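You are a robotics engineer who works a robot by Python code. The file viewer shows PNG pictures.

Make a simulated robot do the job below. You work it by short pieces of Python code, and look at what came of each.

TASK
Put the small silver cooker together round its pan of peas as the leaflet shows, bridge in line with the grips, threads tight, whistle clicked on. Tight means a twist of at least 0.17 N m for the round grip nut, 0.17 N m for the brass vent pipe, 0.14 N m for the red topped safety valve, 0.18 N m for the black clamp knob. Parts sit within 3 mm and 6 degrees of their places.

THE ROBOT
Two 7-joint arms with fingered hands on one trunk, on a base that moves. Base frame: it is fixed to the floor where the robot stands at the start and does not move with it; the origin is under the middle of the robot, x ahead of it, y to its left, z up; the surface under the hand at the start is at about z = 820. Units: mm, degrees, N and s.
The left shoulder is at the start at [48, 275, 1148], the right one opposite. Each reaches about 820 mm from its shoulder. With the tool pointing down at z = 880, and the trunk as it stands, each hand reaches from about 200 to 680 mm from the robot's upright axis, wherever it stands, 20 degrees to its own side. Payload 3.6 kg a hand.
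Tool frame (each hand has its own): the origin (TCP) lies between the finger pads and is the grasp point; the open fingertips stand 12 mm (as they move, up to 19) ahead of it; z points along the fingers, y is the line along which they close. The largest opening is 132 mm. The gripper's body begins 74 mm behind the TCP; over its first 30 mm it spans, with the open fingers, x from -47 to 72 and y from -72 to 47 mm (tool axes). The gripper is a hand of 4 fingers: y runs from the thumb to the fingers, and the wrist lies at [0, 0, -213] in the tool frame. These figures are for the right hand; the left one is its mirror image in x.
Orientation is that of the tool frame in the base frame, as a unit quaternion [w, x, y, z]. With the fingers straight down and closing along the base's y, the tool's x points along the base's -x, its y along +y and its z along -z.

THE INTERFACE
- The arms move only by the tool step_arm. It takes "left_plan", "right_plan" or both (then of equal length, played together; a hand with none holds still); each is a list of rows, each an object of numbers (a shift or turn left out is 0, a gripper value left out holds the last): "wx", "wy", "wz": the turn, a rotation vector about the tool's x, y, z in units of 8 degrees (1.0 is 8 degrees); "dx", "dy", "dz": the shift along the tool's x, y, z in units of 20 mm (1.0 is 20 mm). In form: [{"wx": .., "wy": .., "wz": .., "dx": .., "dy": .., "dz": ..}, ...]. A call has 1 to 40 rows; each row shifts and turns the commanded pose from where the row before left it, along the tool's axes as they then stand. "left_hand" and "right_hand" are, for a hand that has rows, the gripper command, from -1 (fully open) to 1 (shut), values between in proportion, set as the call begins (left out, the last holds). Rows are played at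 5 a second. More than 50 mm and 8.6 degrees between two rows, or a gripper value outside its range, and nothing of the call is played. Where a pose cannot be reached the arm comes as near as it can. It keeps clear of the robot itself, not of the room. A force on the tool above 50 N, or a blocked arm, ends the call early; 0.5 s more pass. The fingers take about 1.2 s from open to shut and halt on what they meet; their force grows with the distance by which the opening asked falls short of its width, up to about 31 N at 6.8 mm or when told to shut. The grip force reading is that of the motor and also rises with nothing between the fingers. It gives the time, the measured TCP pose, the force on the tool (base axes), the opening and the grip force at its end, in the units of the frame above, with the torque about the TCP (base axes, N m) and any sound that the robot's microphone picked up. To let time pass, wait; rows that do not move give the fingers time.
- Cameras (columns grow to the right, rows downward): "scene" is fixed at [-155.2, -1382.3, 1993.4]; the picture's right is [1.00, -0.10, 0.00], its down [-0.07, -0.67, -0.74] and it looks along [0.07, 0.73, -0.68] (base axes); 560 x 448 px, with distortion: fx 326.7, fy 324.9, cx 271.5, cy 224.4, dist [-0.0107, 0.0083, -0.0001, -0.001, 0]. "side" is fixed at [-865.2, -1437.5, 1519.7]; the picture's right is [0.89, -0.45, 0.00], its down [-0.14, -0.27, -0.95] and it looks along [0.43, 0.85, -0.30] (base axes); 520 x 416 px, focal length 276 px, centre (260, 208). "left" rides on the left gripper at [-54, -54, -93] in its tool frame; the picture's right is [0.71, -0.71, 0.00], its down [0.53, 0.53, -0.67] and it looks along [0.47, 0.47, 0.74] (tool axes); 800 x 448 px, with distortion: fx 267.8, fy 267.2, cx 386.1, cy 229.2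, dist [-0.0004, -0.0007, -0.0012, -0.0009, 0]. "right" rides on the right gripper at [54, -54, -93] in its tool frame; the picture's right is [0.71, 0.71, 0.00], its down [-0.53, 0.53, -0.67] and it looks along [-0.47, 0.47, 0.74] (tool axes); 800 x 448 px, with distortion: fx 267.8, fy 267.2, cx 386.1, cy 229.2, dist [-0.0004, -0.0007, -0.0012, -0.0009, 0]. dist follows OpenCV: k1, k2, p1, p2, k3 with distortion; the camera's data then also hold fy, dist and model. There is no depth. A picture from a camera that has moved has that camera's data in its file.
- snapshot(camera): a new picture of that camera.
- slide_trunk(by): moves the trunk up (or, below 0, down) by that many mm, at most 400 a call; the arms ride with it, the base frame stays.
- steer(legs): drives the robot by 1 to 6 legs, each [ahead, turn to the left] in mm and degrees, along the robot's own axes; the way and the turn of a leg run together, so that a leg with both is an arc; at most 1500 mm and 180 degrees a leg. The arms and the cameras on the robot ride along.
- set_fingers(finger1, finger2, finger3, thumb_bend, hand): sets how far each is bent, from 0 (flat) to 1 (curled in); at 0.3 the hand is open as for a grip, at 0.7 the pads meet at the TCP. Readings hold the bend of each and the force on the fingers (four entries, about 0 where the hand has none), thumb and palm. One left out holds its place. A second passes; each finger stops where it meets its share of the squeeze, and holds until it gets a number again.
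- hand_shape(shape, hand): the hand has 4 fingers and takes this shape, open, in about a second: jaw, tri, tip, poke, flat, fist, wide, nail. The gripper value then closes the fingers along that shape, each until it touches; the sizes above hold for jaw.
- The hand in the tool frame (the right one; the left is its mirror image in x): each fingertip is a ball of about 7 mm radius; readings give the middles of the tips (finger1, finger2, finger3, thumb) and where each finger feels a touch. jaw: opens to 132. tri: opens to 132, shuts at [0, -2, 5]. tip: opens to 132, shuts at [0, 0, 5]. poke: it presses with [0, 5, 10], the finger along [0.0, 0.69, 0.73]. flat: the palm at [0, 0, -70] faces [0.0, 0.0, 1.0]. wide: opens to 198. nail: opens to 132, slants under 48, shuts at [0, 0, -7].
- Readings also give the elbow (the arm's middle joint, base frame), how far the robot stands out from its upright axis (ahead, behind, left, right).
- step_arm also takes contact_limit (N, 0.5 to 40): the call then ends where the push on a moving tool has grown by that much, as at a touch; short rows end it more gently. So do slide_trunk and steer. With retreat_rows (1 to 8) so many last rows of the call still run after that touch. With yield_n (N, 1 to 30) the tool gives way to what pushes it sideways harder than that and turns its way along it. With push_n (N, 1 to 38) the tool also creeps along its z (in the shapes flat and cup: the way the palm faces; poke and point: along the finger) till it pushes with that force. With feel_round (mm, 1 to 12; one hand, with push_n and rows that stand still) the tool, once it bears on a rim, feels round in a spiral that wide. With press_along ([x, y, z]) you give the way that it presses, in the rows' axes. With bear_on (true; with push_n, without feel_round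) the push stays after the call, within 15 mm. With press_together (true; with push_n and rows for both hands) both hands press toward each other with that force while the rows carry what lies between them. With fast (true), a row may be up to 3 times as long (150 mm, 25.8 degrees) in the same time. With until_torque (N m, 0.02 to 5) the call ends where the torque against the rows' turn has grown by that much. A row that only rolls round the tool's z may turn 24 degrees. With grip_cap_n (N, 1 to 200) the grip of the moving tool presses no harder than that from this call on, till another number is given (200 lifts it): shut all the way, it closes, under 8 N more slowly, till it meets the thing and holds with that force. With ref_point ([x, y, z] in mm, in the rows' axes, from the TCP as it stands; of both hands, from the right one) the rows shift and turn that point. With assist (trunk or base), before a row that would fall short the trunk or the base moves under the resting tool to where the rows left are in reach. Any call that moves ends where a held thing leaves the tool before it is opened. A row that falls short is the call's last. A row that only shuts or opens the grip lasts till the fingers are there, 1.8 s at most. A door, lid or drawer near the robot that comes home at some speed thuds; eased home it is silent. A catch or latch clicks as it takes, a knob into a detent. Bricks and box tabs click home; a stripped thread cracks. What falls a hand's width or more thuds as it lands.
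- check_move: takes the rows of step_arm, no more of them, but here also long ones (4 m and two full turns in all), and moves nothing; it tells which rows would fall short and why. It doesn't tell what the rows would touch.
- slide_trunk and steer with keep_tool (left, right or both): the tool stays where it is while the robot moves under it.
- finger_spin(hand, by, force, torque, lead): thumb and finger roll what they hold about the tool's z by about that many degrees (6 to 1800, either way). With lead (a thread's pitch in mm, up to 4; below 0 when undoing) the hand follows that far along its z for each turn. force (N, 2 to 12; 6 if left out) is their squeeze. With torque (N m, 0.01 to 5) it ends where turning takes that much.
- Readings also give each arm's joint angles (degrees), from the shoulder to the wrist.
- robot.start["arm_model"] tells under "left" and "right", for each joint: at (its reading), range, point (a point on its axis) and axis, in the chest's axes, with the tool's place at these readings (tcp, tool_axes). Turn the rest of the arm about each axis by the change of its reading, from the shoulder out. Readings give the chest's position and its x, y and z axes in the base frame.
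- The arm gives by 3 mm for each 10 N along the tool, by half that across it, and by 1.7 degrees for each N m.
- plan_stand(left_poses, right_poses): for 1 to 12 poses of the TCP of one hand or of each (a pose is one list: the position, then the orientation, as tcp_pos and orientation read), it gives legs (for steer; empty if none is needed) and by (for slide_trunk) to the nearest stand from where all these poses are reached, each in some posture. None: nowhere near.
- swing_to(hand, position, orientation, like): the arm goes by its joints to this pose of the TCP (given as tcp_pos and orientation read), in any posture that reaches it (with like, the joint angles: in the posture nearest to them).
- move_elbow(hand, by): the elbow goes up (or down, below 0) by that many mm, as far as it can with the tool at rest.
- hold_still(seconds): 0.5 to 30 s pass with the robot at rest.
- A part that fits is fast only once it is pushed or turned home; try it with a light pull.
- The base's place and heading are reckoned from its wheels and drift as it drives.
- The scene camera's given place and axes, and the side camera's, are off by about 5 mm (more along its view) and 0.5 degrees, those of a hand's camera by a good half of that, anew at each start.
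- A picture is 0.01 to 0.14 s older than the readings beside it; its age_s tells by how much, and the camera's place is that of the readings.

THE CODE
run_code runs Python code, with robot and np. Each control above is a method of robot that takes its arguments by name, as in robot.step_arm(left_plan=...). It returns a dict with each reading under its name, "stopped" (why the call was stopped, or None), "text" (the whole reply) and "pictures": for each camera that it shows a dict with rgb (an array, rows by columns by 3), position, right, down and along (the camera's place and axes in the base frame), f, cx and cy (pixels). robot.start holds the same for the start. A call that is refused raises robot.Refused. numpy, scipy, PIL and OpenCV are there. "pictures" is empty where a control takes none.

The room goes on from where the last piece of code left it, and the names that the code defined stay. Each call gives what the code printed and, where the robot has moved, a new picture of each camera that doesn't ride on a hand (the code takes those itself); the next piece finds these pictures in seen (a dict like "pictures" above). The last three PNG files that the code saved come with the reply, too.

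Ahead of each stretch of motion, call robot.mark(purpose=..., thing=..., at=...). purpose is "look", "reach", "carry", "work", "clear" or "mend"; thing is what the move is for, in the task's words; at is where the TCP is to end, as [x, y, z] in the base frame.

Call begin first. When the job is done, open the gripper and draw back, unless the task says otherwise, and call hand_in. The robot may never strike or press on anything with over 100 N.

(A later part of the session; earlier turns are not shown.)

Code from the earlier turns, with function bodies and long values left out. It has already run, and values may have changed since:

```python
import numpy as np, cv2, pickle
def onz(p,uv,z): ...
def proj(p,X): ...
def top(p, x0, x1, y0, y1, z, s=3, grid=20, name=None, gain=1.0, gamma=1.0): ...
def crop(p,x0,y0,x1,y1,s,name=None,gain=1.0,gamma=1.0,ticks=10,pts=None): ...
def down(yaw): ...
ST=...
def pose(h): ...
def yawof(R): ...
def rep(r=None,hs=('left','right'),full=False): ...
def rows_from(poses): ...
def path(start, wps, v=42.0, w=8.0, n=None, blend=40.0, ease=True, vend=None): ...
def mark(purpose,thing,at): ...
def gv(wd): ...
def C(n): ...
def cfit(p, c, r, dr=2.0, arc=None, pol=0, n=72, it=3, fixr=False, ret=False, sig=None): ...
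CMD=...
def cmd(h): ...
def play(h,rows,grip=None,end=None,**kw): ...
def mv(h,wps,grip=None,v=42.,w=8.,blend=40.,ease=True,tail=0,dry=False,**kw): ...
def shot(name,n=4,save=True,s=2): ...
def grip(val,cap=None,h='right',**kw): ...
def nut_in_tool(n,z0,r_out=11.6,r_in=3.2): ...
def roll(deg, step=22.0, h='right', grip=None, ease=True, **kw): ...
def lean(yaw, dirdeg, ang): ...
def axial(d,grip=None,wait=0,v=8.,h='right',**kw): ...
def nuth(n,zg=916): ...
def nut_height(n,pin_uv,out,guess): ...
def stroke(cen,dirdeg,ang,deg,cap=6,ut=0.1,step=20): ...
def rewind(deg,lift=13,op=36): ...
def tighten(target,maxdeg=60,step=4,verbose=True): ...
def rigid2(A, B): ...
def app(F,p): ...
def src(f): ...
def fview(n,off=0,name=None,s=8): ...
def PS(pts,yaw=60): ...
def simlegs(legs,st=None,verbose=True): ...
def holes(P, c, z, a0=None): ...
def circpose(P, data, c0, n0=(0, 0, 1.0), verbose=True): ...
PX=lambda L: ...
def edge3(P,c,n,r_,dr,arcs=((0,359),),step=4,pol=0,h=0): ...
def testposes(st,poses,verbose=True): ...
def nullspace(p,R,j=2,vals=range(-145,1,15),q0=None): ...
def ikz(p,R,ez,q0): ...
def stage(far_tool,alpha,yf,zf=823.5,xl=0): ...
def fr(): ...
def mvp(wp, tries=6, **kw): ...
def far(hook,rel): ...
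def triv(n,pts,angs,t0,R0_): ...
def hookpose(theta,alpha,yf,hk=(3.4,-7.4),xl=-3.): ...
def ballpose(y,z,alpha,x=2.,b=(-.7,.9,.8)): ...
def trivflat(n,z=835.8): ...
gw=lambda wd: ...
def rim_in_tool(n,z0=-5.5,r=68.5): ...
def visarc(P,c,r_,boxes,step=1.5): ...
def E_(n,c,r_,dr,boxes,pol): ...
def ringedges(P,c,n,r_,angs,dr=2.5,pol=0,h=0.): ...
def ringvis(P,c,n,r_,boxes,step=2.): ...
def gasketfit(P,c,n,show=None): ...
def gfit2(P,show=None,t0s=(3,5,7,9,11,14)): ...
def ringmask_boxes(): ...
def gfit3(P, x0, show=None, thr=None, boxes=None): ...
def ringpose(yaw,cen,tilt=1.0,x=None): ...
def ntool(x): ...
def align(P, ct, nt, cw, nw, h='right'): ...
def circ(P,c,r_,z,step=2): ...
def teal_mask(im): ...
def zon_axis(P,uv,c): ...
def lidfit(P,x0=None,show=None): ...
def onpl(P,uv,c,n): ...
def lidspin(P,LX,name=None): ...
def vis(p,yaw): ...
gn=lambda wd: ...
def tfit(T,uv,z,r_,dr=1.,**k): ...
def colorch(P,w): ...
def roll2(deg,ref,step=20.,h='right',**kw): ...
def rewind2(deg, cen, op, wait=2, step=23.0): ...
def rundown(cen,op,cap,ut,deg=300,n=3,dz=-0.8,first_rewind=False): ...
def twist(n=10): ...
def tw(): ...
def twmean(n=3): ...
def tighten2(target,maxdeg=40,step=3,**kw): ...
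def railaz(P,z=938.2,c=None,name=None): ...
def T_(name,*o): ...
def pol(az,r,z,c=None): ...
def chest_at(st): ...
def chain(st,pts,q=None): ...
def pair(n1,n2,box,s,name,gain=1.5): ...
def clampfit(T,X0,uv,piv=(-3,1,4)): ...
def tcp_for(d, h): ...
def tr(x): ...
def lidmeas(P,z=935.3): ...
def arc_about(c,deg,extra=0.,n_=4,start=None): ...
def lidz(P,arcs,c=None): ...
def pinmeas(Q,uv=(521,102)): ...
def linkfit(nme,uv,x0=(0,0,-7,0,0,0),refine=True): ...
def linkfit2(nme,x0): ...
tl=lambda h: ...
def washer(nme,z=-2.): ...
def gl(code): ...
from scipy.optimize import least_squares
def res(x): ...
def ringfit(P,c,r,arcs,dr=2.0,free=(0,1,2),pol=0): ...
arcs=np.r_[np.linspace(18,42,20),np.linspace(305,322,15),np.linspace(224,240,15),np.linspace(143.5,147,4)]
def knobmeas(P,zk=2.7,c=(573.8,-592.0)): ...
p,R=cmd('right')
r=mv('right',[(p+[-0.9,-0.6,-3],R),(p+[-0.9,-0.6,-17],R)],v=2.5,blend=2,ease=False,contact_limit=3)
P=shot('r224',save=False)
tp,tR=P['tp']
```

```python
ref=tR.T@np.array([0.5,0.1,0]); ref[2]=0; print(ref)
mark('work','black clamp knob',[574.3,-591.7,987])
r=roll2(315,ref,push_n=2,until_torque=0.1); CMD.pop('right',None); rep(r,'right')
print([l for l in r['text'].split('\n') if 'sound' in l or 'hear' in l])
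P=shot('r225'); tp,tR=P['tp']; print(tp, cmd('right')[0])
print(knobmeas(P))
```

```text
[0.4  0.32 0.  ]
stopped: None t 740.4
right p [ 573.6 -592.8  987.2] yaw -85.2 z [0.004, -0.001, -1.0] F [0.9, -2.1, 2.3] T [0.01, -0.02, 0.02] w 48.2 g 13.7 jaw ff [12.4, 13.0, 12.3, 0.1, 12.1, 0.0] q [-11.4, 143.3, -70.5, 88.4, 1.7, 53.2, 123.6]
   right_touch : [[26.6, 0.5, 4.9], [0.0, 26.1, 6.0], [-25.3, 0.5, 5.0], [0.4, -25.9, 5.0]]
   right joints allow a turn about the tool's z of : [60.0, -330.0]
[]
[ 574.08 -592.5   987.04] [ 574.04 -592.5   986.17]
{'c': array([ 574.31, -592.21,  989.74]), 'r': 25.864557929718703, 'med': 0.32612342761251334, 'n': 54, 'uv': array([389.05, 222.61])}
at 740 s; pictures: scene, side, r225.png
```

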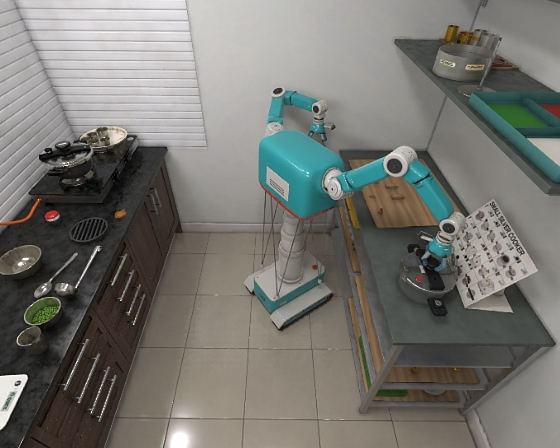

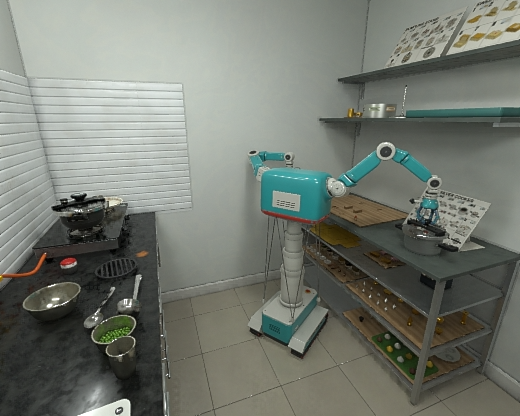

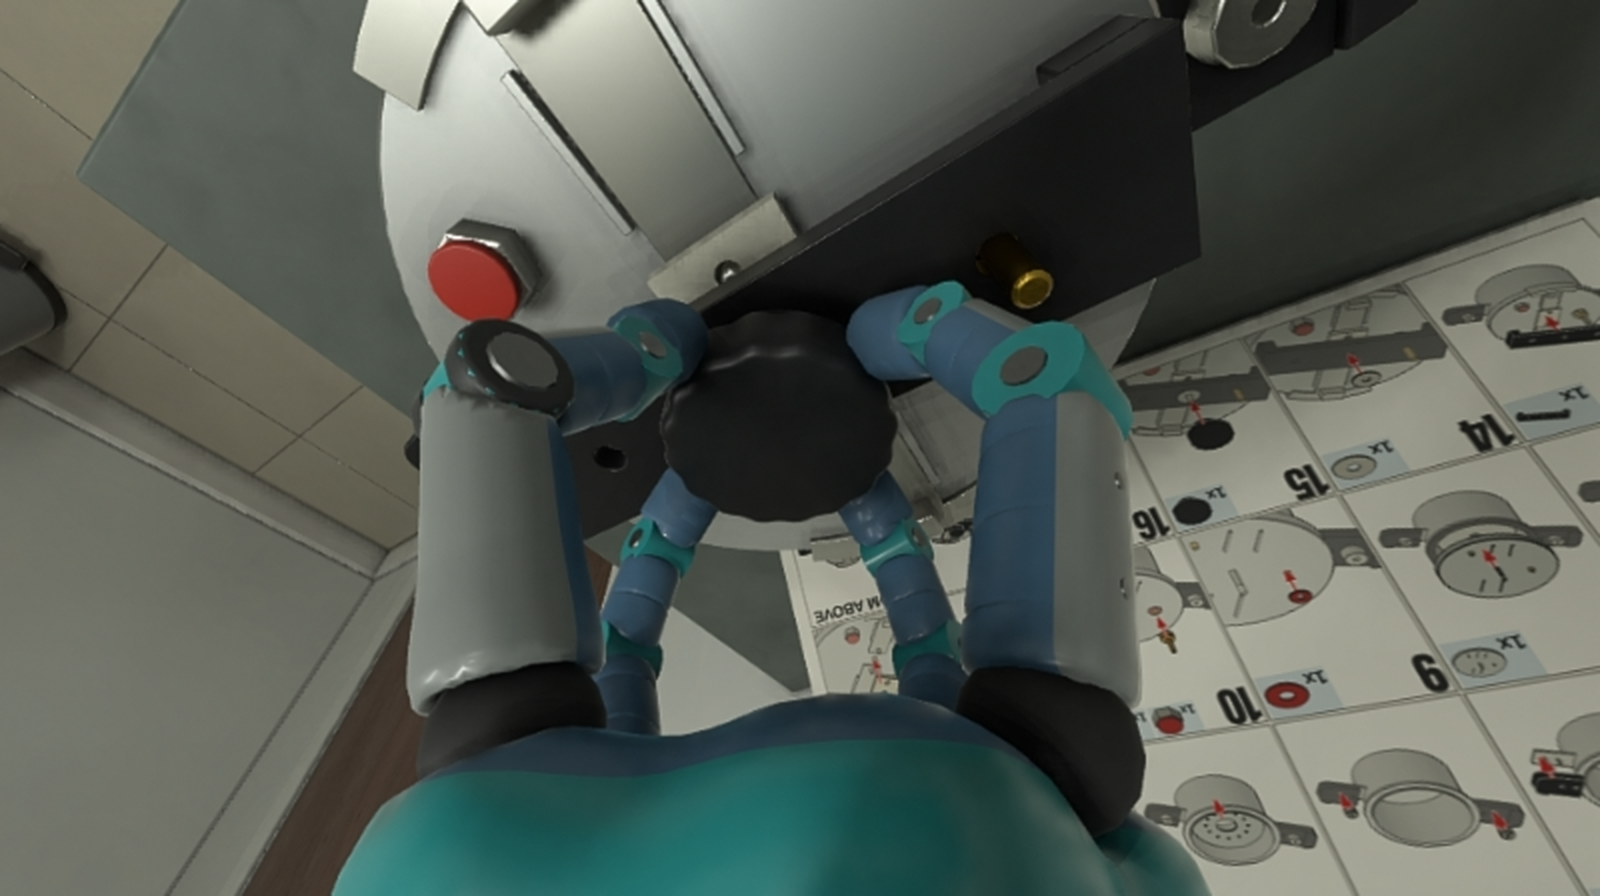

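```python
cen=np.array([574.0,-592.0,987.6])
rewind2(315,cen,63)
P=shot('r226',save=False); tp,tR=P['tp']; print(tp, cmd('right')[0])
print(knobmeas(P,zk=989.7-tp[2]))
```

```text
stopped: None t 745.2
right p [ 573.5 -592.3  988.6] yaw -129.8 z [0.004, 0.002, -1.0] F [-0.4, -0.3, 0.3] T [-0.01, 0.03, -0.02] w 63.4 g 0.0 jaw ff [0.0, 0.0, 0.1, 0.0, 0.1, 0.1] q [59.9, 137.7, -93.2, 89.3, -56.5, 70.6, -155.0]
   right joints allow a turn about the tool's z of : [360.0, -20.0]
[ 573.79 -591.8   987.84] [ 574.  -592.   987.6]
{'c': array([ 574.07, -592.76,  989.7 ]), 'r': 25.713185748388323, 'med': 0.28617268321736944, 'n': 49, 'uv': array([388.63, 223.04])}
at 745 s; pictures: scene, side
```

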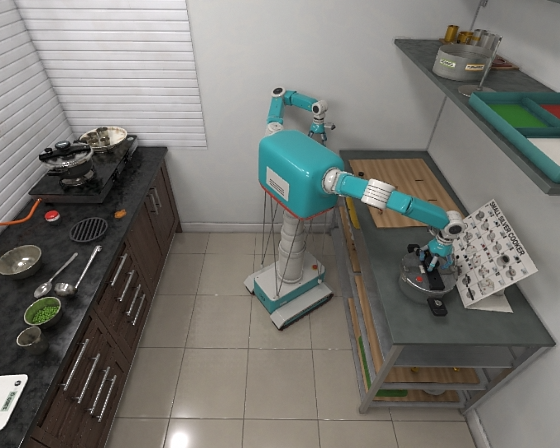

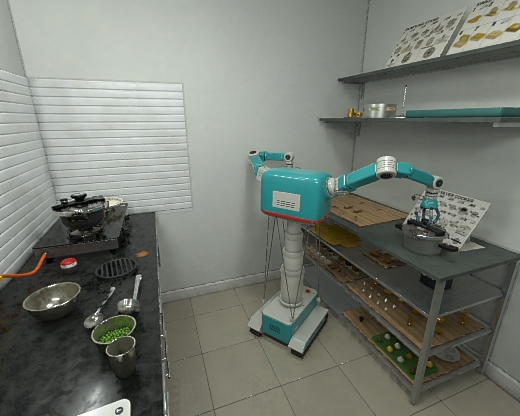

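```python
def stroke(deg=315,push=4,ut=0.1,cap=14):
    grip(1,cap); t=np.array(ST['right_fingertips']); ref=[(t[0,0]+t[2,0])/2,(t[1,1]+t[3,1])/2,0.]
    y0=yawof(pose('right')[1]); z0=pose('right')[0][2]
    r=roll2(deg,ref,step=21,push_n=push,until_torque=ut); CMD.pop('right',None); rep(r,'right')
    print('   ref',np.round(ref,1),'turned',round((y0-yawof(pose('right')[1]))%360,1),[l for l in r['text'].split('\n') if 'sound' in l or 'hear' in l])
    return r
mark('work','black clamp knob',[574,-592,986])
r=stroke()
P=shot('r227',save=False); tp,tR=P['tp']; print(tp, cmd('right')[0])
if not r['stopped']:
    cen=np.array([574.1,-592.4,986.2]); rewind2(315,cen,63)
    r=stroke()
    P=shot('r228'); tp,tR=P['tp']; print(tp, cmd('right')[0])
```

```text
stopped: None t 746.6
right p [ 573.8 -591.1  987.9] yaw -129.9 z [0.001, 0.003, -1.0] F [-0.7, 0.5, -0.2] T [-0.03, -0.04, 0.01] w 48.4 g 13.8 jaw ff [12.1, 12.6, 12.3, 0.0, 10.7, 0.0] q [59.8, 137.8, -93.2, 89.4, -56.5, 70.5, -154.9]
   left_mean force : [-0.14, -0.04, 0.05]
   right_mean force : [0.05, -0.2, 0.2]
   right_touch : [[26.4, 0.2, 4.8], [0.0, 27.8, 5.2], [-27.0, 0.4, 4.8], [0.5, -24.3, 4.6]]
   right joints allow a turn about the tool's z of : [360.0, -20.0]
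   tips [[30.3, 0.4, 5.0], [0.1, 32.0, 4.8], [-31.0, 0.6, 5.1], [0.0, -29.2, 5.0]]
stopped: None t 750.5
right p [ 572.9 -592.4  987. ] yaw -85.1 z [0.002, -0.004, -1.0] F [-0.9, 0.1, 3.5] T [-0.01, 0.01, 0.04] w 48.7 g 13.5 jaw ff [13.7, 13.5, 12.3, 0.0, 11.9, 0.1] q [-15.6, 144.0, -69.8, 88.5, 6.1, 53.1, 120.6]
   right_touch : [[26.7, 0.6, 5.2], [1.4, 28.0, 5.4], [-25.3, 1.1, 4.8], [0.0, -24.8, 4.5]]
   right joints allow a turn about the tool's z of : [60.0, -330.0]
   ref [-0.3  1.4  0. ] turned 315.1 []
[ 572.71 -592.47  986.71] [ 573.33 -593.02  984.  ]
stopped: None t 755.2
right p [ 573.4 -592.5  986.7] yaw -129.8 z [0.002, 0.005, -1.0] F [-0.4, 0.9, -0.2] T [-0.02, 0.0, 0.0] w 63.5 g 0.1 jaw ff [0.1, 0.0, 0.0, 0.0, 0.0, 0.0] q [56.7, 137.5, -92.5, 89.0, -54.2, 69.1, -156.4]
   right joints allow a turn about the tool's z of : [360.0, -20.0]
stopped: None t 756.6
right p [ 574.4 -592.5  987.3] yaw -130.1 z [0.002, 0.005, -1.0] F [-0.2, -0.9, -0.3] T [-0.03, -0.03, 0.0] w 50.1 g 14.3 jaw ff [11.7, 12.0, 11.4, 0.0, 11.2, 0.0] q [56.6, 137.4, -92.4, 89.0, -54.2, 69.1, -156.2]
   left_mean force : [0.05, 0.09, 0.09]
   right_mean force : [0.22, -0.3, -0.05]
   right_touch : [[26.4, -0.2, 5.2], [0.6, 25.9, 4.8], [-25.9, -0.2, 4.4], [0.1, -26.0, 6.0]]
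   right joints allow a turn about the tool's z of : [360.0, -20.0]
   tips [[30.4, -0.4, 4.9], [-0.1, 30.0, 4.9], [-30.1, 0.1, 3.5], [-0.6, -29.5, 3.4]]
stopped: None t 760.4
right p [ 574.3 -592.3  984.5] yaw -85.2 z [0.003, 0.0, -1.0] F [0.0, -1.2, 3.3] T [0.0, 0.08, 0.04] w 50.1 g 13.8 jaw ff [12.5, 12.5, 12.0, 0.0, 12.1, 0.0] q [-19.7, 144.6, -69.0, 88.3, 10.7, 53.3, 117.5]
   right_touch : [[27.3, 0.0, 4.8], [-0.1, 26.1, 5.2], [-27.2, 0.7, 5.2], [0.3, -26.1, 4.6]]
   right joints allow a turn about the tool's z of : [60.0, -330.0]
   ref [0.1 0.2 0. ] turned 315.1 []
[ 574.1  -592.65  984.4 ] [ 574.   -592.73  982.5 ]
at 760 s; pictures: scene, side, r228.png
```

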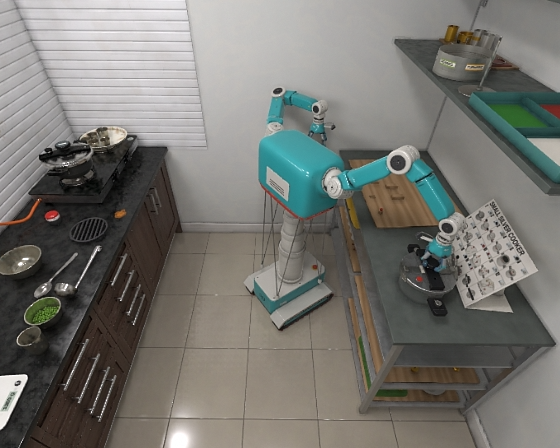

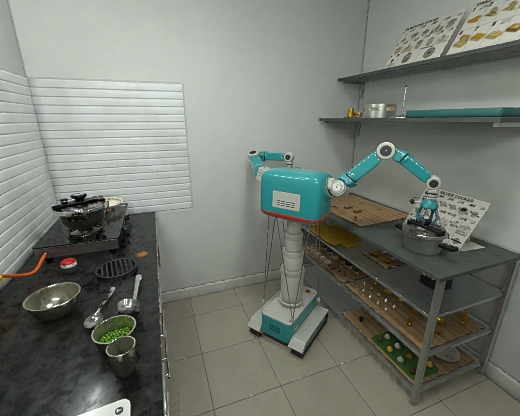

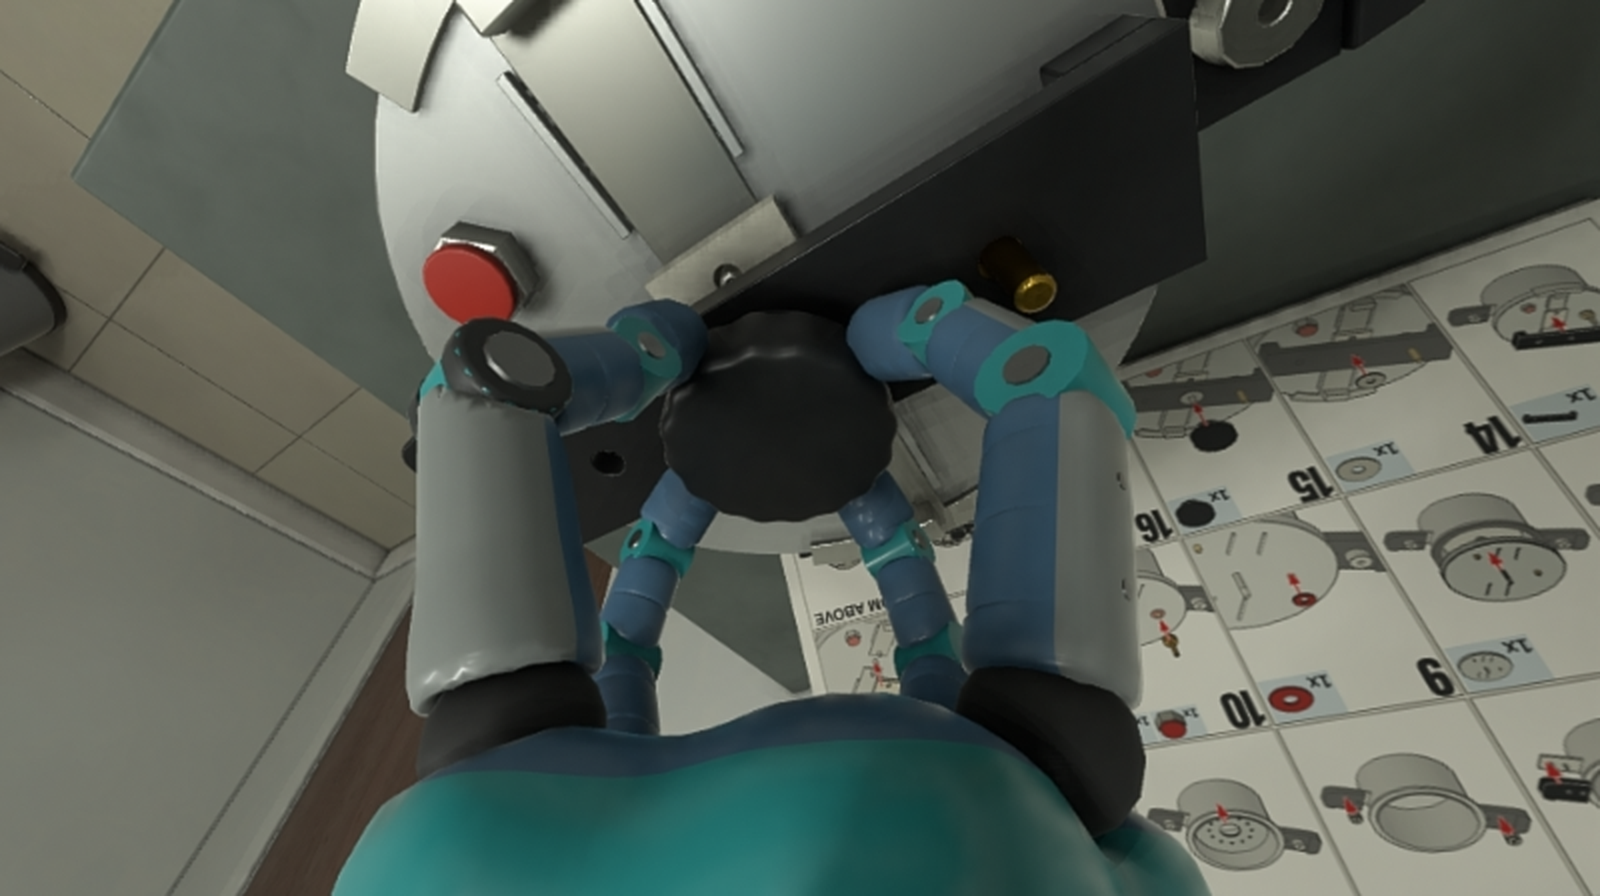

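```python
mark('work','black clamp knob',[574,-592.5,983])
cen=np.array([574.1,-592.5,983.6]); rewind2(315,cen,63)
grip(1,20); t=np.array(ST['right_fingertips']); ref=[(t[0,0]+t[2,0])/2,(t[1,1]+t[3,1])/2,0.]
y0=yawof(pose('right')[1])
r=roll2(315,ref,step=13,push_n=9,until_torque=0.1); CMD.pop('right',None); rep(r,'right')
print('   ref',np.round(ref,1),'turned',round((y0-yawof(pose('right')[1]))%360,1),[l for l in r['text'].split('\n') if 'sound' in l or 'hear' in l])
P=shot('r229'); tp,tR=P['tp']; print(tp, cmd('right')[0])
```

```text
stopped: None t 765.0
right p [ 573.9 -592.5  984.1] yaw -129.8 z [0.005, 0.003, -1.0] F [-0.1, 1.1, -0.7] T [0.02, -0.02, -0.03] w 62.8 g 0.0 jaw ff [0.1, 0.0, 0.0, 0.1, 0.1, 0.1] q [54.8, 137.4, -91.9, 89.3, -53.2, 67.8, -156.9]
   right joints allow a turn about the tool's z of : [360.0, -20.0]
stopped: None t 766.1
right p [ 573.  -593.   984.3] yaw -130.2 z [0.004, 0.002, -1.0] F [-1.0, 0.2, -0.2] T [0.02, -0.03, -0.03] w 47.6 g 19.9 jaw ff [10.2, 10.2, 8.9, 0.0, 11.3, 0.0] q [54.6, 137.4, -91.9, 89.3, -53.1, 67.8, -156.6]
   left_mean force : [-0.15, -0.14, -0.05]
   right_mean force : [-0.48, 0.15, 0.29]
   right_touch : [[27.3, 0.4, 5.3], [0.8, 27.3, 5.8], [-26.0, 1.3, 4.7], [2.0, -25.7, 6.2]]
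   right joints allow a turn about the tool's z of : [360.0, -20.0]
   tips [[31.7, 0.0, 4.9], [-0.1, 30.9, 4.1], [-30.4, -0.6, 4.8], [0.1, -29.5, 5.6]]
stopped: stopped in row 16 (right hand): the torque grew by the amount asked; the commanded pose is now the measured one t 769.8
right p [ 576.4 -593.   983. ] yaw 52.6 z [0.002, -0.004, -1.0] F [0.0, 2.5, 2.7] T [0.07, 0.08, -0.16] w 48.0 g 19.9 jaw ff [18.4, 20.9, 16.8, 0.0, 18.3, 0.1] q [14.3, 138.9, -76.8, 88.9, -24.3, 55.5, 4.0]
   right_touch : [[28.6, 1.7, 5.4], [0.9, 27.5, 4.9], [-26.3, 1.4, 4.8], [1.2, -25.6, 5.4]]
   right joints allow a turn about the tool's z of : [200.0, -190.0]
   stopped in row 16 (right hand) : the torque grew by the amount asked; the commanded pose is now the measured one
   ref [0.7 0.7 0. ] turned 177.2 []
[ 576.2  -592.43  983.41] [ 576.27 -593.1   981.25]
at 770 s; pictures: scene, side, r229.png
```

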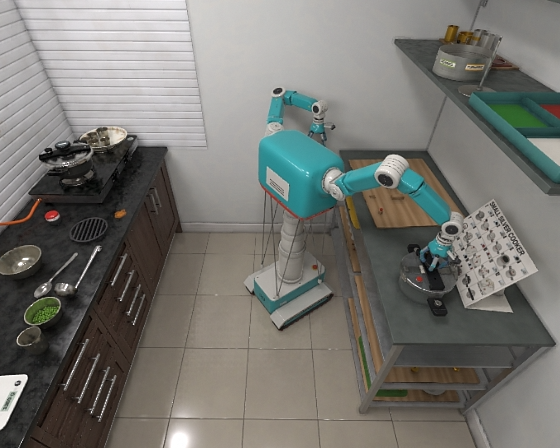

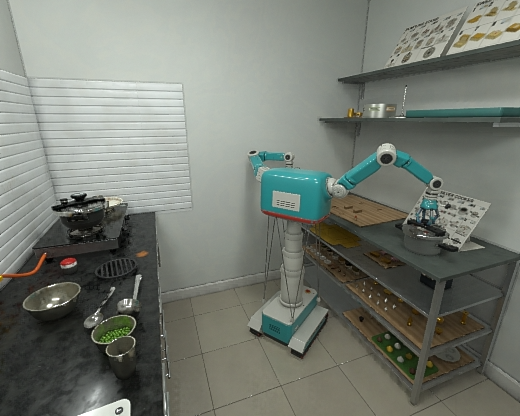

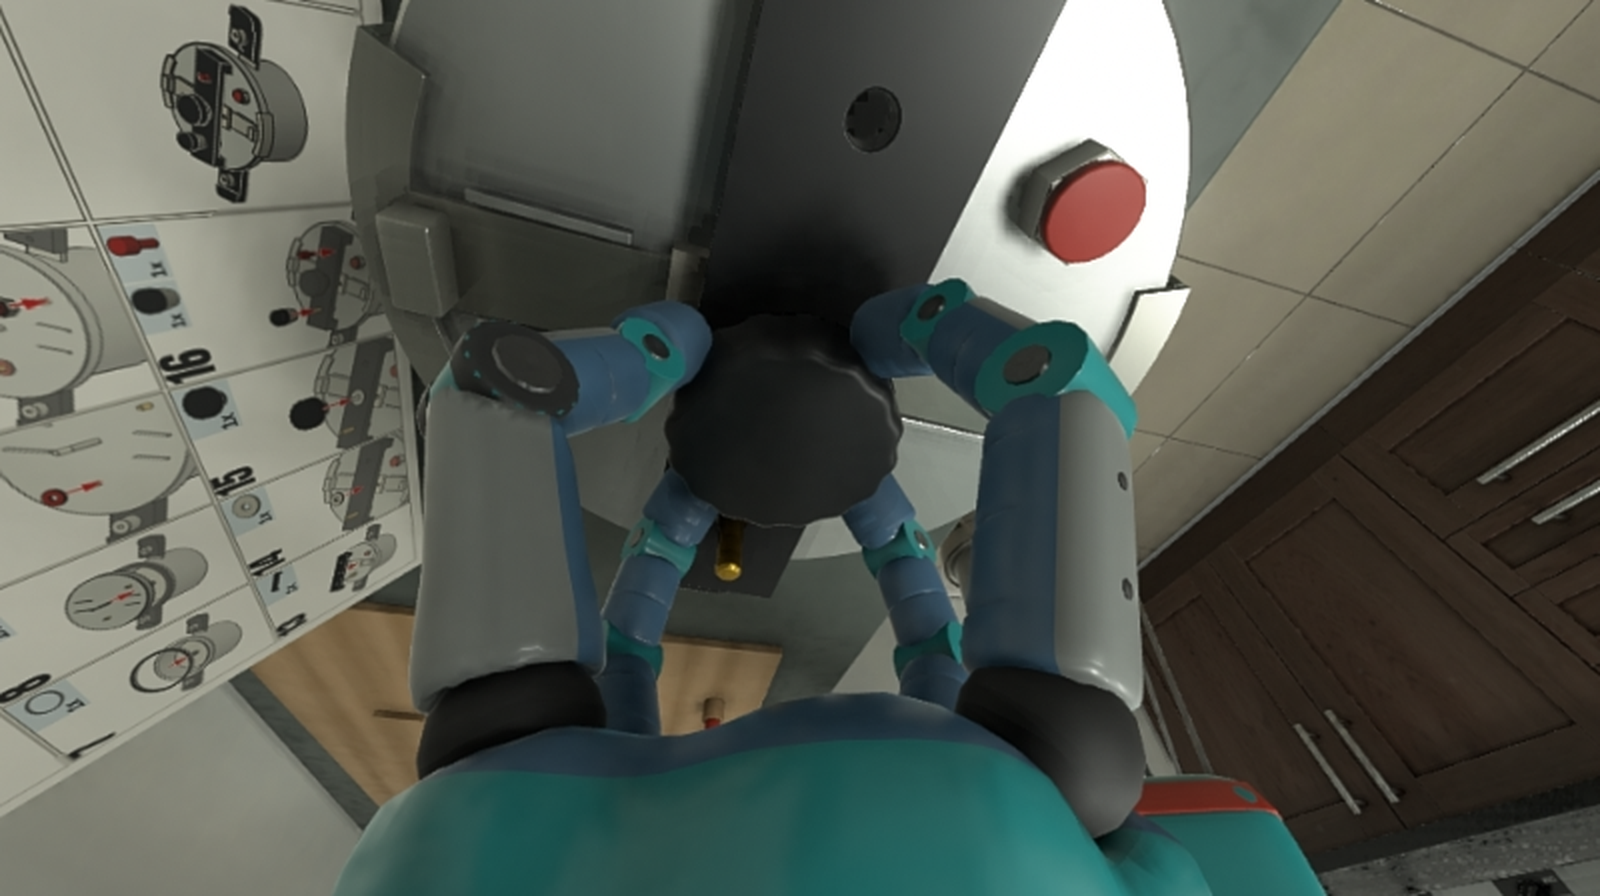

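```python
top(P,450,700,-720,-430,958,s=4,grid=20,name='c1.png',gain=1.3)
h=cfit(P,np.array([566,-652,958.]),5,dr=2.5); print(h)
l=cfit(P,np.array([574.5,-592,935.1]),107.15,dr=2.5,arc=np.r_[np.linspace(203,228,20),np.linspace(30,48,15),np.linspace(112,130,15)]); print(l)
print(np.degrees(np.arctan2(*(l['c'][:2]-h['c'][:2])[::-1])), np.linalg.norm(l['c'][:2]-h['c'][:2]))
print(tw())
```

```text
{'c': array([ 565.56, -652.3 ,  958.  ]), 'r': 5.33445209715338, 'med': 0.044747664663657094, 'n': 72, 'uv': array([436.43,  59.97])}
{'c': array([ 574.73, -592.48,  935.1 ]), 'r': 106.96606760268304, 'med': 0.07039991600245088, 'n': 34, 'uv': array([390.59, 166.99])}
81.28668954785323 60.51851222973836
-0.15983586148739787
at 770 s; pictures: c1.png
```

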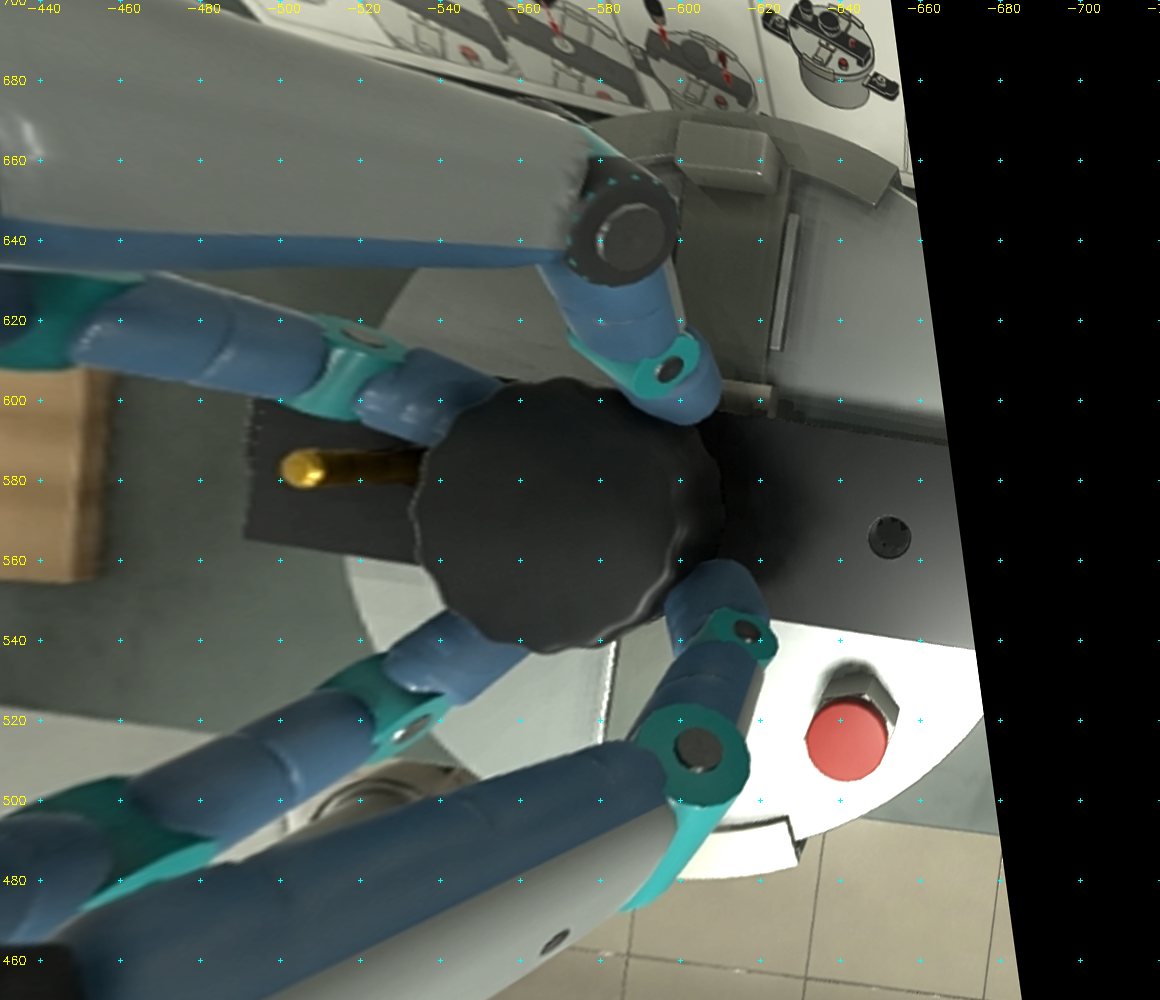

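```python
mark('work','black clamp knob',[576,-593,982])
def tstep(deg,push=10):
    r=play('right',[dict(wz=deg/8.),dict(dx=0.),dict(dx=0.)],None,None,push_n=push,ref_point=[0.7,0.7,0.]); CMD.pop('right',None)
    v=twmean(3)
    print('yaw %.1f'%yawof(pose('right')[1]),'twist',np.round(v,2),'F',ST['right_force'],'ff',ST['right_finger forces'],r['stopped'],[l for l in r['text'].split('\n') if 'sound' in l or 'hear' in l])
    return np.mean(v)
v=tstep(5)
for k in range(4):
    if v>=0.24: break
    v=tstep(3)
P=shot('r230',save=False)
h=cfit(P,np.array([566,-652,958.]),5,dr=2.5); print(h)
l=cfit(P,np.array([574.5,-592,935.1]),107.15,dr=2.5,arc=np.r_[np.linspace(203,228,20),np.linspace(30,48,15),np.linspace(112,130,15)]); print(l)
print(np.degrees(np.arctan2(*(l['c'][:2]-h['c'][:2])[::-1])))
```

```text
yaw 48.4 twist [0.18 0.19 0.21 0.14] F [-1.9, 2.4, 9.8] ff [19.4, 21.4, 17.0, 0.0, 19.7, 0.0] None []
yaw 45.3 twist [0.25 0.2  0.2  0.14] F [-1.7, 2.8, 10.0] ff [19.5, 21.3, 17.3, 0.0, 20.4, 0.0] None []
yaw 42.2 twist [0.28 0.25 0.25 0.26] F [-1.5, 1.8, 10.7] ff [19.3, 20.9, 17.4, 0.0, 20.6, 0.1] None []
{'c': array([ 565.09, -652.56,  958.  ]), 'r': 5.2711886597711315, 'med': 0.061783220006459416, 'n': 72, 'uv': array([408.48,  54.5 ])}
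{'c': array([ 574.59, -593.25,  935.1 ]), 'r': 106.50077266077517, 'med': 0.09377473862325303, 'n': 38, 'uv': array([389.76, 167.61])}
80.90439745861542
at 779 s; pictures: scene, side
```

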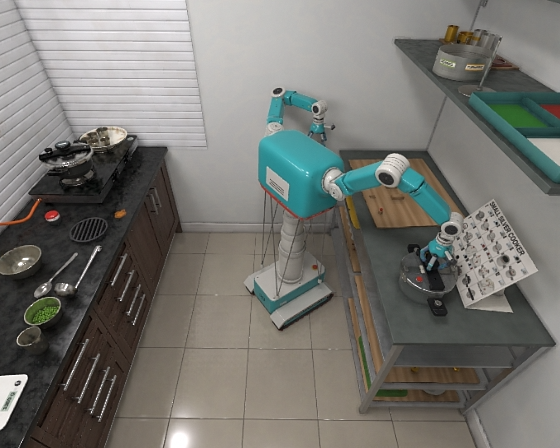

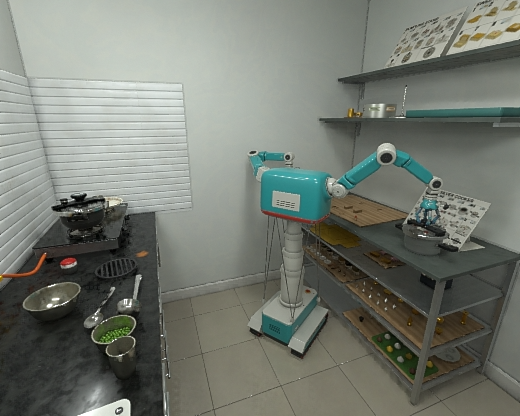

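```python
v=tstep(2.5)
P=shot('r231',save=False)
h=cfit(P,np.array([566,-652,958.]),5,dr=2.5); print(h)
l=cfit(P,np.array([574.5,-592,935.1]),107.15,dr=2.5,arc=np.r_[np.linspace(203,228,20),np.linspace(30,48,15),np.linspace(112,130,15)]); print(l)
print(np.degrees(np.arctan2(*(l['c'][:2]-h['c'][:2])[::-1])))
print(P['tp'][0],cmd('right')[0])
# whistle from earlier pictures
for nm in ['r191','r195','r196','r203','r204','r210']:
    Q=C(nm); print(nm,np.round(Q['position']),proj(Q,np.array([580,238,850.])))
Q=C('r196'); crop(Q,455,245,565,345,9,name='c1.png',gain=1.8,gamma=0.8)
Q=C('r204'); crop(Q,400,300,500,390,10,name='c2.png',gain=1.8,gamma=0.8)
Q=C('r195'); crop(Q,660,0,800,130,7,name='c3.png',gain=1.8,gamma=0.8)
```

```text
yaw 39.8 twist [0.27 0.23 0.29 0.24] F [-0.9, 2.3, 9.1] ff [18.9, 20.6, 16.8, 0.1, 19.8, 0.1] None []
{'c': array([ 564.18, -652.27,  958.  ]), 'r': 5.350585957840236, 'med': 0.07445204192943633, 'n': 72, 'uv': array([401.47,  53.9 ])}
{'c': array([ 573.58, -592.26,  935.1 ]), 'r': 107.31299654517214, 'med': 0.0916828848378799, 'n': 34, 'uv': array([389.93, 168.2 ])}
81.09858481184378
[ 574.41 -592.89  983.06] [ 576.27 -593.33  977.  ]
r191 [647. 307. 982.] [[661.25 -31.43]]
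r195 [672. 301. 956.] [[714.46  54.15]]
r196 [741.  90. 981.] [[502.57 296.31]]
r203 [595.  17. 993.] [[437.77 299.09]]
r204 [598.  20. 948.] [[446.89 345.69]]
r210 [ 706. -104.  955.] [[274.17 388.66]]
at 783 s; pictures: scene, side, c1.png, c2.png, c3.png
```

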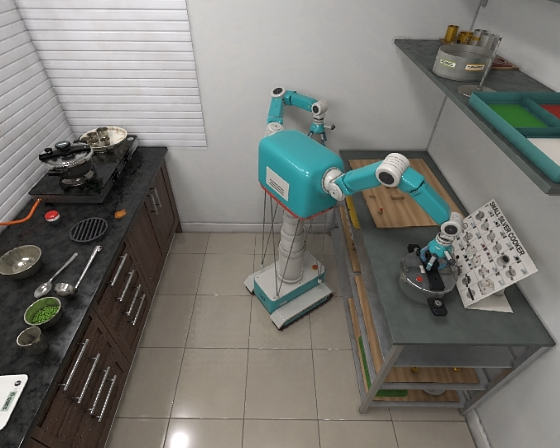

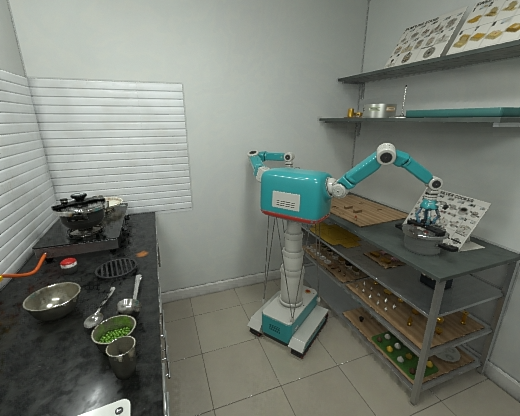

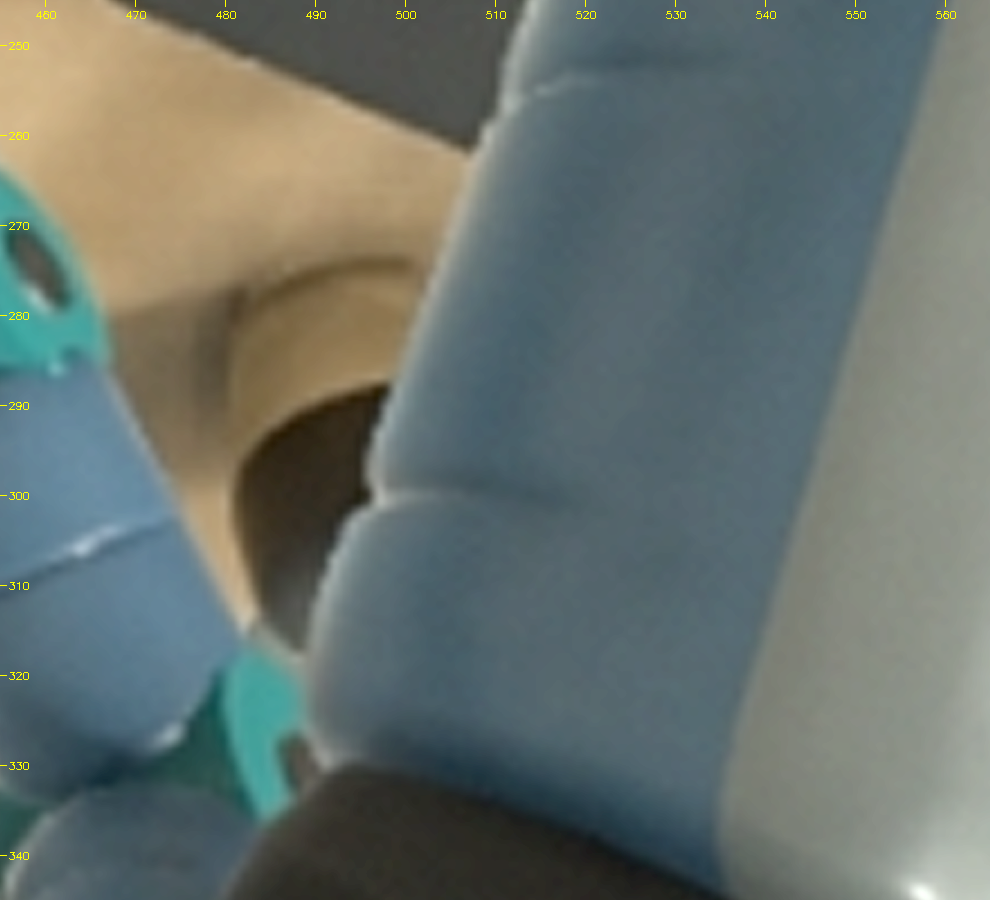

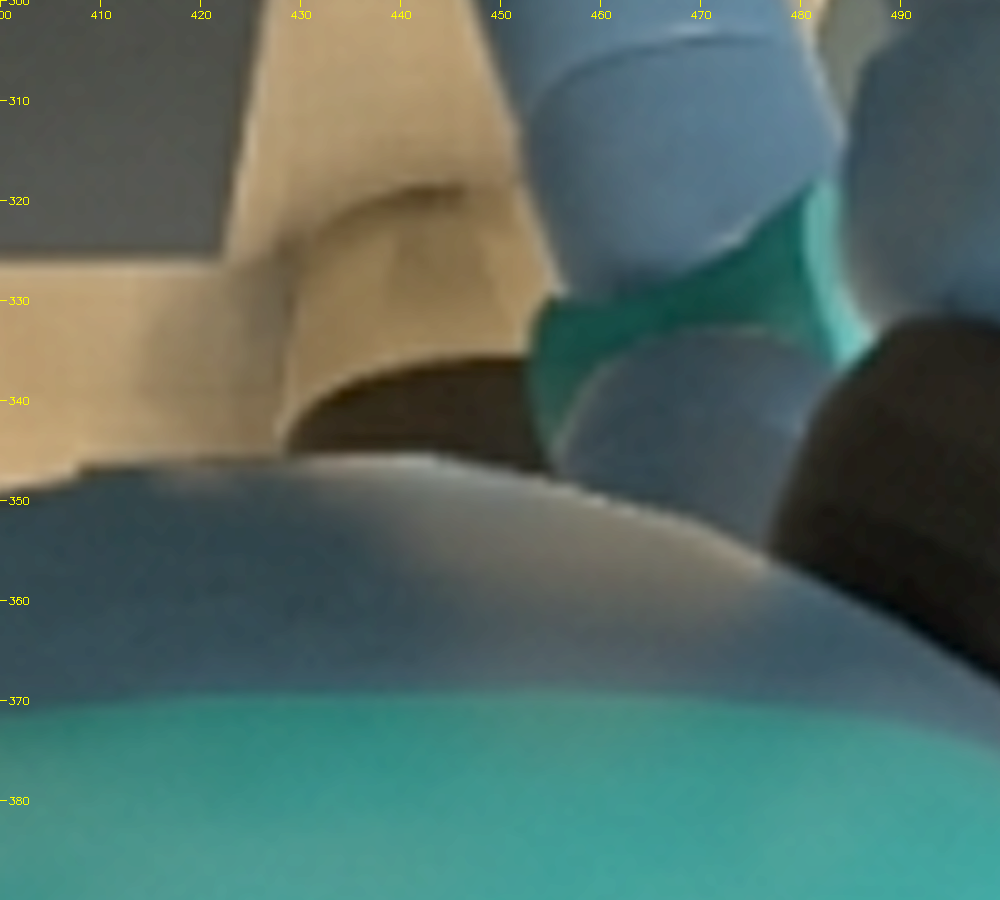

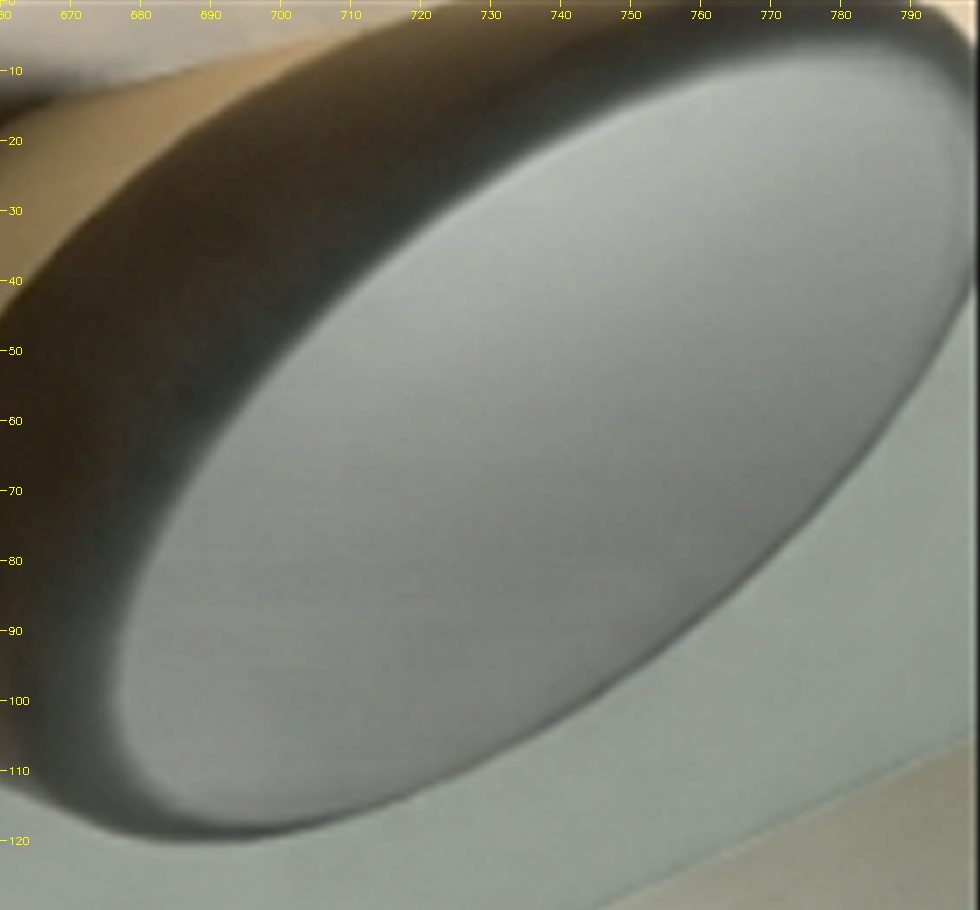

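```python
v=tstep(2.0,push=4)
P=shot('r232',save=False)
h=cfit(P,np.array([566,-652,958.]),5,dr=2.5); print(h)
l=cfit(P,np.array([574.5,-592,935.1]),107.15,dr=2.5,arc=np.r_[np.linspace(203,228,20),np.linspace(30,48,15),np.linspace(112,130,15)]); print(l)
print(np.degrees(np.arctan2(*(l['c'][:2]-h['c'][:2])[::-1])))
print(P['tp'][0],cmd('right')[0])
# whistle fit
W1=C('r195');W2=C('r203')
A_=np.array([(120,690),(150,560),(260,385),(420,225),(640,100),(830,50),(960,190),(870,440),(690,620),(450,770),(260,822),(160,790)])/7.+[660,0]
B_=np.array([(345,500),(410,430),(530,405),(640,440),(678,500),(620,575),(490,602),(380,570)])/10.+[390,260]
def res(x):
    o=[]
    for PP,pts in((W1,A_),(W2,B_)):
        for uv in pts:
            X=onz(PP,uv,x[2]); o.append(np.hypot(X[0]-x[0],X[1]-x[1])-x[3])
    return np.array(o)
s_=least_squares(res,[580,238,860,15]); print(s_.x,np.round(res(s_.x),1)); WH=s_.x.copy()
for uv in (np.array([(490,298)])/10.+[390,260]):
    for rr in (15,16,17):
        zs=np.arange(825,865,.1); d=[abs(np.hypot(*(onz(W2,uv,z)[:2]-WH[:2]))-rr) for z in zs]; print(rr,round(zs[np.argmin(d)],1))
print(onz(W2,np.array([475,178])/10.+[390,260],830.3))
```

```text
yaw 37.7 twist [0.29 0.26 0.27 0.27] F [-1.4, -0.4, 4.9] ff [19.0, 19.8, 16.3, 0.1, 19.8, 0.0] None []
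{'c': array([ 565.37, -653.02,  958.  ]), 'r': 5.351998536696826, 'med': 0.08201763211118429, 'n': 72, 'uv': array([395.21,  53.04])}
{'c': array([ 574.81, -592.97,  935.1 ]), 'r': 107.21696586110721, 'med': 0.09644880667291034, 'n': 35, 'uv': array([389.71, 167.67])}
81.0646321597593
[ 575.53 -593.59  983.25] [ 576.27 -593.4   980.  ]
[579.38 240.95 860.53  15.18] [-0.9 -0.6 -0.1  0.4  0.1  0.1 -0.9 -0.7 -1.1 -1.  -0.6 -0.8 -0.7  0.8  1.4  0.3  0.8  2.2  1.6 -0.4]
15 848.2
16 848.9
17 849.6
[577.33 231.6  830.3 ]
at 786 s; pictures: scene, side
```

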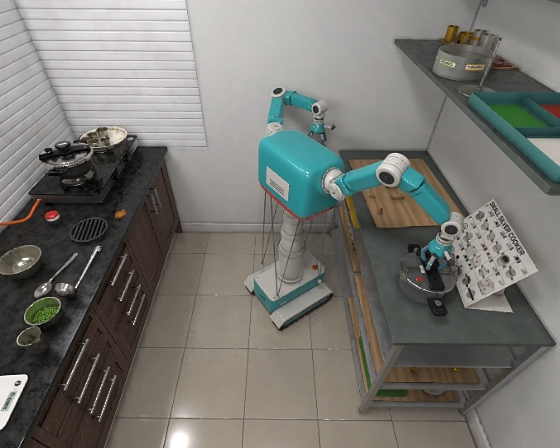

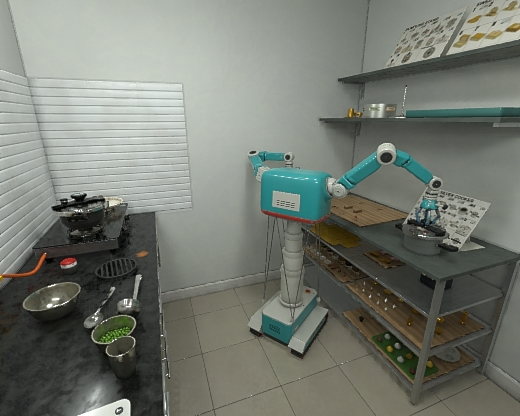

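```python
p,R=cmd('right'); print(p, pose('left')[0])
c0=np.array([575.0,-593.2,983.0])
hov=np.array([579.5,242.,905.])
pa=[(p,R),(p,R),(c0,R),(c0,R)]
wps=[(c0+[0,0,40],down(38)),(np.array([612,-420,1030.]),down(55)),(np.array([612,-50,985.]),down(100)),(hov+[2,-25,25],down(124)),(hov,down(126))]
pb=path((c0,R),wps,v=42,blend=35)
rows=rows_from(pa+list(pb[1:])); print(len(rows))
ck=robot.check_move(right_plan=rows); print(ck['text'][:500])
```

```text
[ 576.27 -593.4   980.  ] [ 300.8  351.3 1028.1]
26
every row is in reach
right fingertips at the last pose, as now bent (base frame): [[598.0, 217.0, 900.0], [555.0, 224.0, 900.0], [563.0, 266.0, 900.0], [604.0, 259.0, 900.0]]
at 786 s; pictures: scene, side
```

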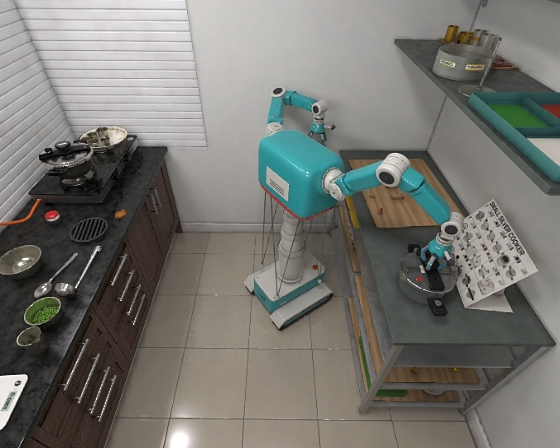

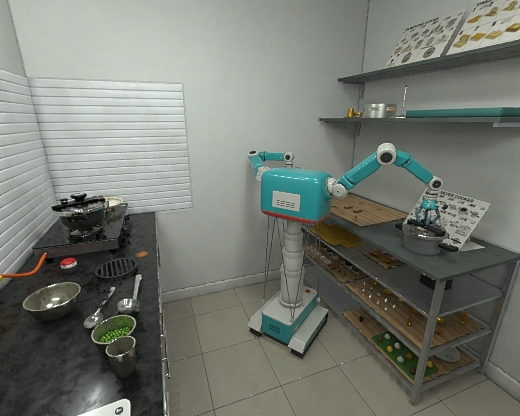

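```python
mark('clear','black clamp knob',(c0+[0,0,36]).tolist())
pz=[(p,R),(p,R),(c0,R),(c0+[0,0,4],R),(c0+[0,0,18],R),(c0+[0,0,36],R)]
r=play('right',rows_from(pz),gv(64),pz[-1]); rep(r,'right')
P=shot('r233')
mark('reach','whistle',hov.tolist())
wps=[(np.array([592,-520,1032.]),down(45)),(np.array([615,-380,1028.]),down(60)),(np.array([612,-50,985.]),down(100)),(hov+[2,-25,25],down(124)),(hov,down(126))]
r=mv('right',wps,grip=gv(50)); rep(r,'right')
P=shot('r234'); print(P['tp'][0])
```

```text
stopped: None t 788.1
right p [ 574.8 -592.1 1020.9] yaw 37.3 z [0.004, -0.005, -1.0] F [-0.1, -0.2, -0.3] T [0.02, 0.02, -0.01] w 63.8 g 0.0 jaw ff [0.2, 0.2, 0.0, 0.0, 0.0, 0.1] q [11.0, 142.7, -74.8, 86.9, -20.0, 60.0, 16.4]
   right joints allow a turn about the tool's z of : [170.0, -210.0]
   -> off target by [ 0.3  0.3 -0.9] [-0.15  0.21 -0.16]
stopped: None t 793.5
right p [579.8 242.3 904.1] yaw 125.8 z [-0.004, -0.003, -1.0] F [0.1, -0.8, 0.0] T [0.04, -0.02, -0.02] w 50.1 g 0.0 jaw ff [0.1, 0.0, 0.1, 0.0, 0.1, 0.0] q [87.5, 15.4, -68.2, 62.6, -96.6, 92.0, 55.0]
   right joints allow a turn about the tool's z of : [120.0, -220.0]
[579.9  242.43 903.8 ]
at 794 s; pictures: scene, side, r233.png, r234.png
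```

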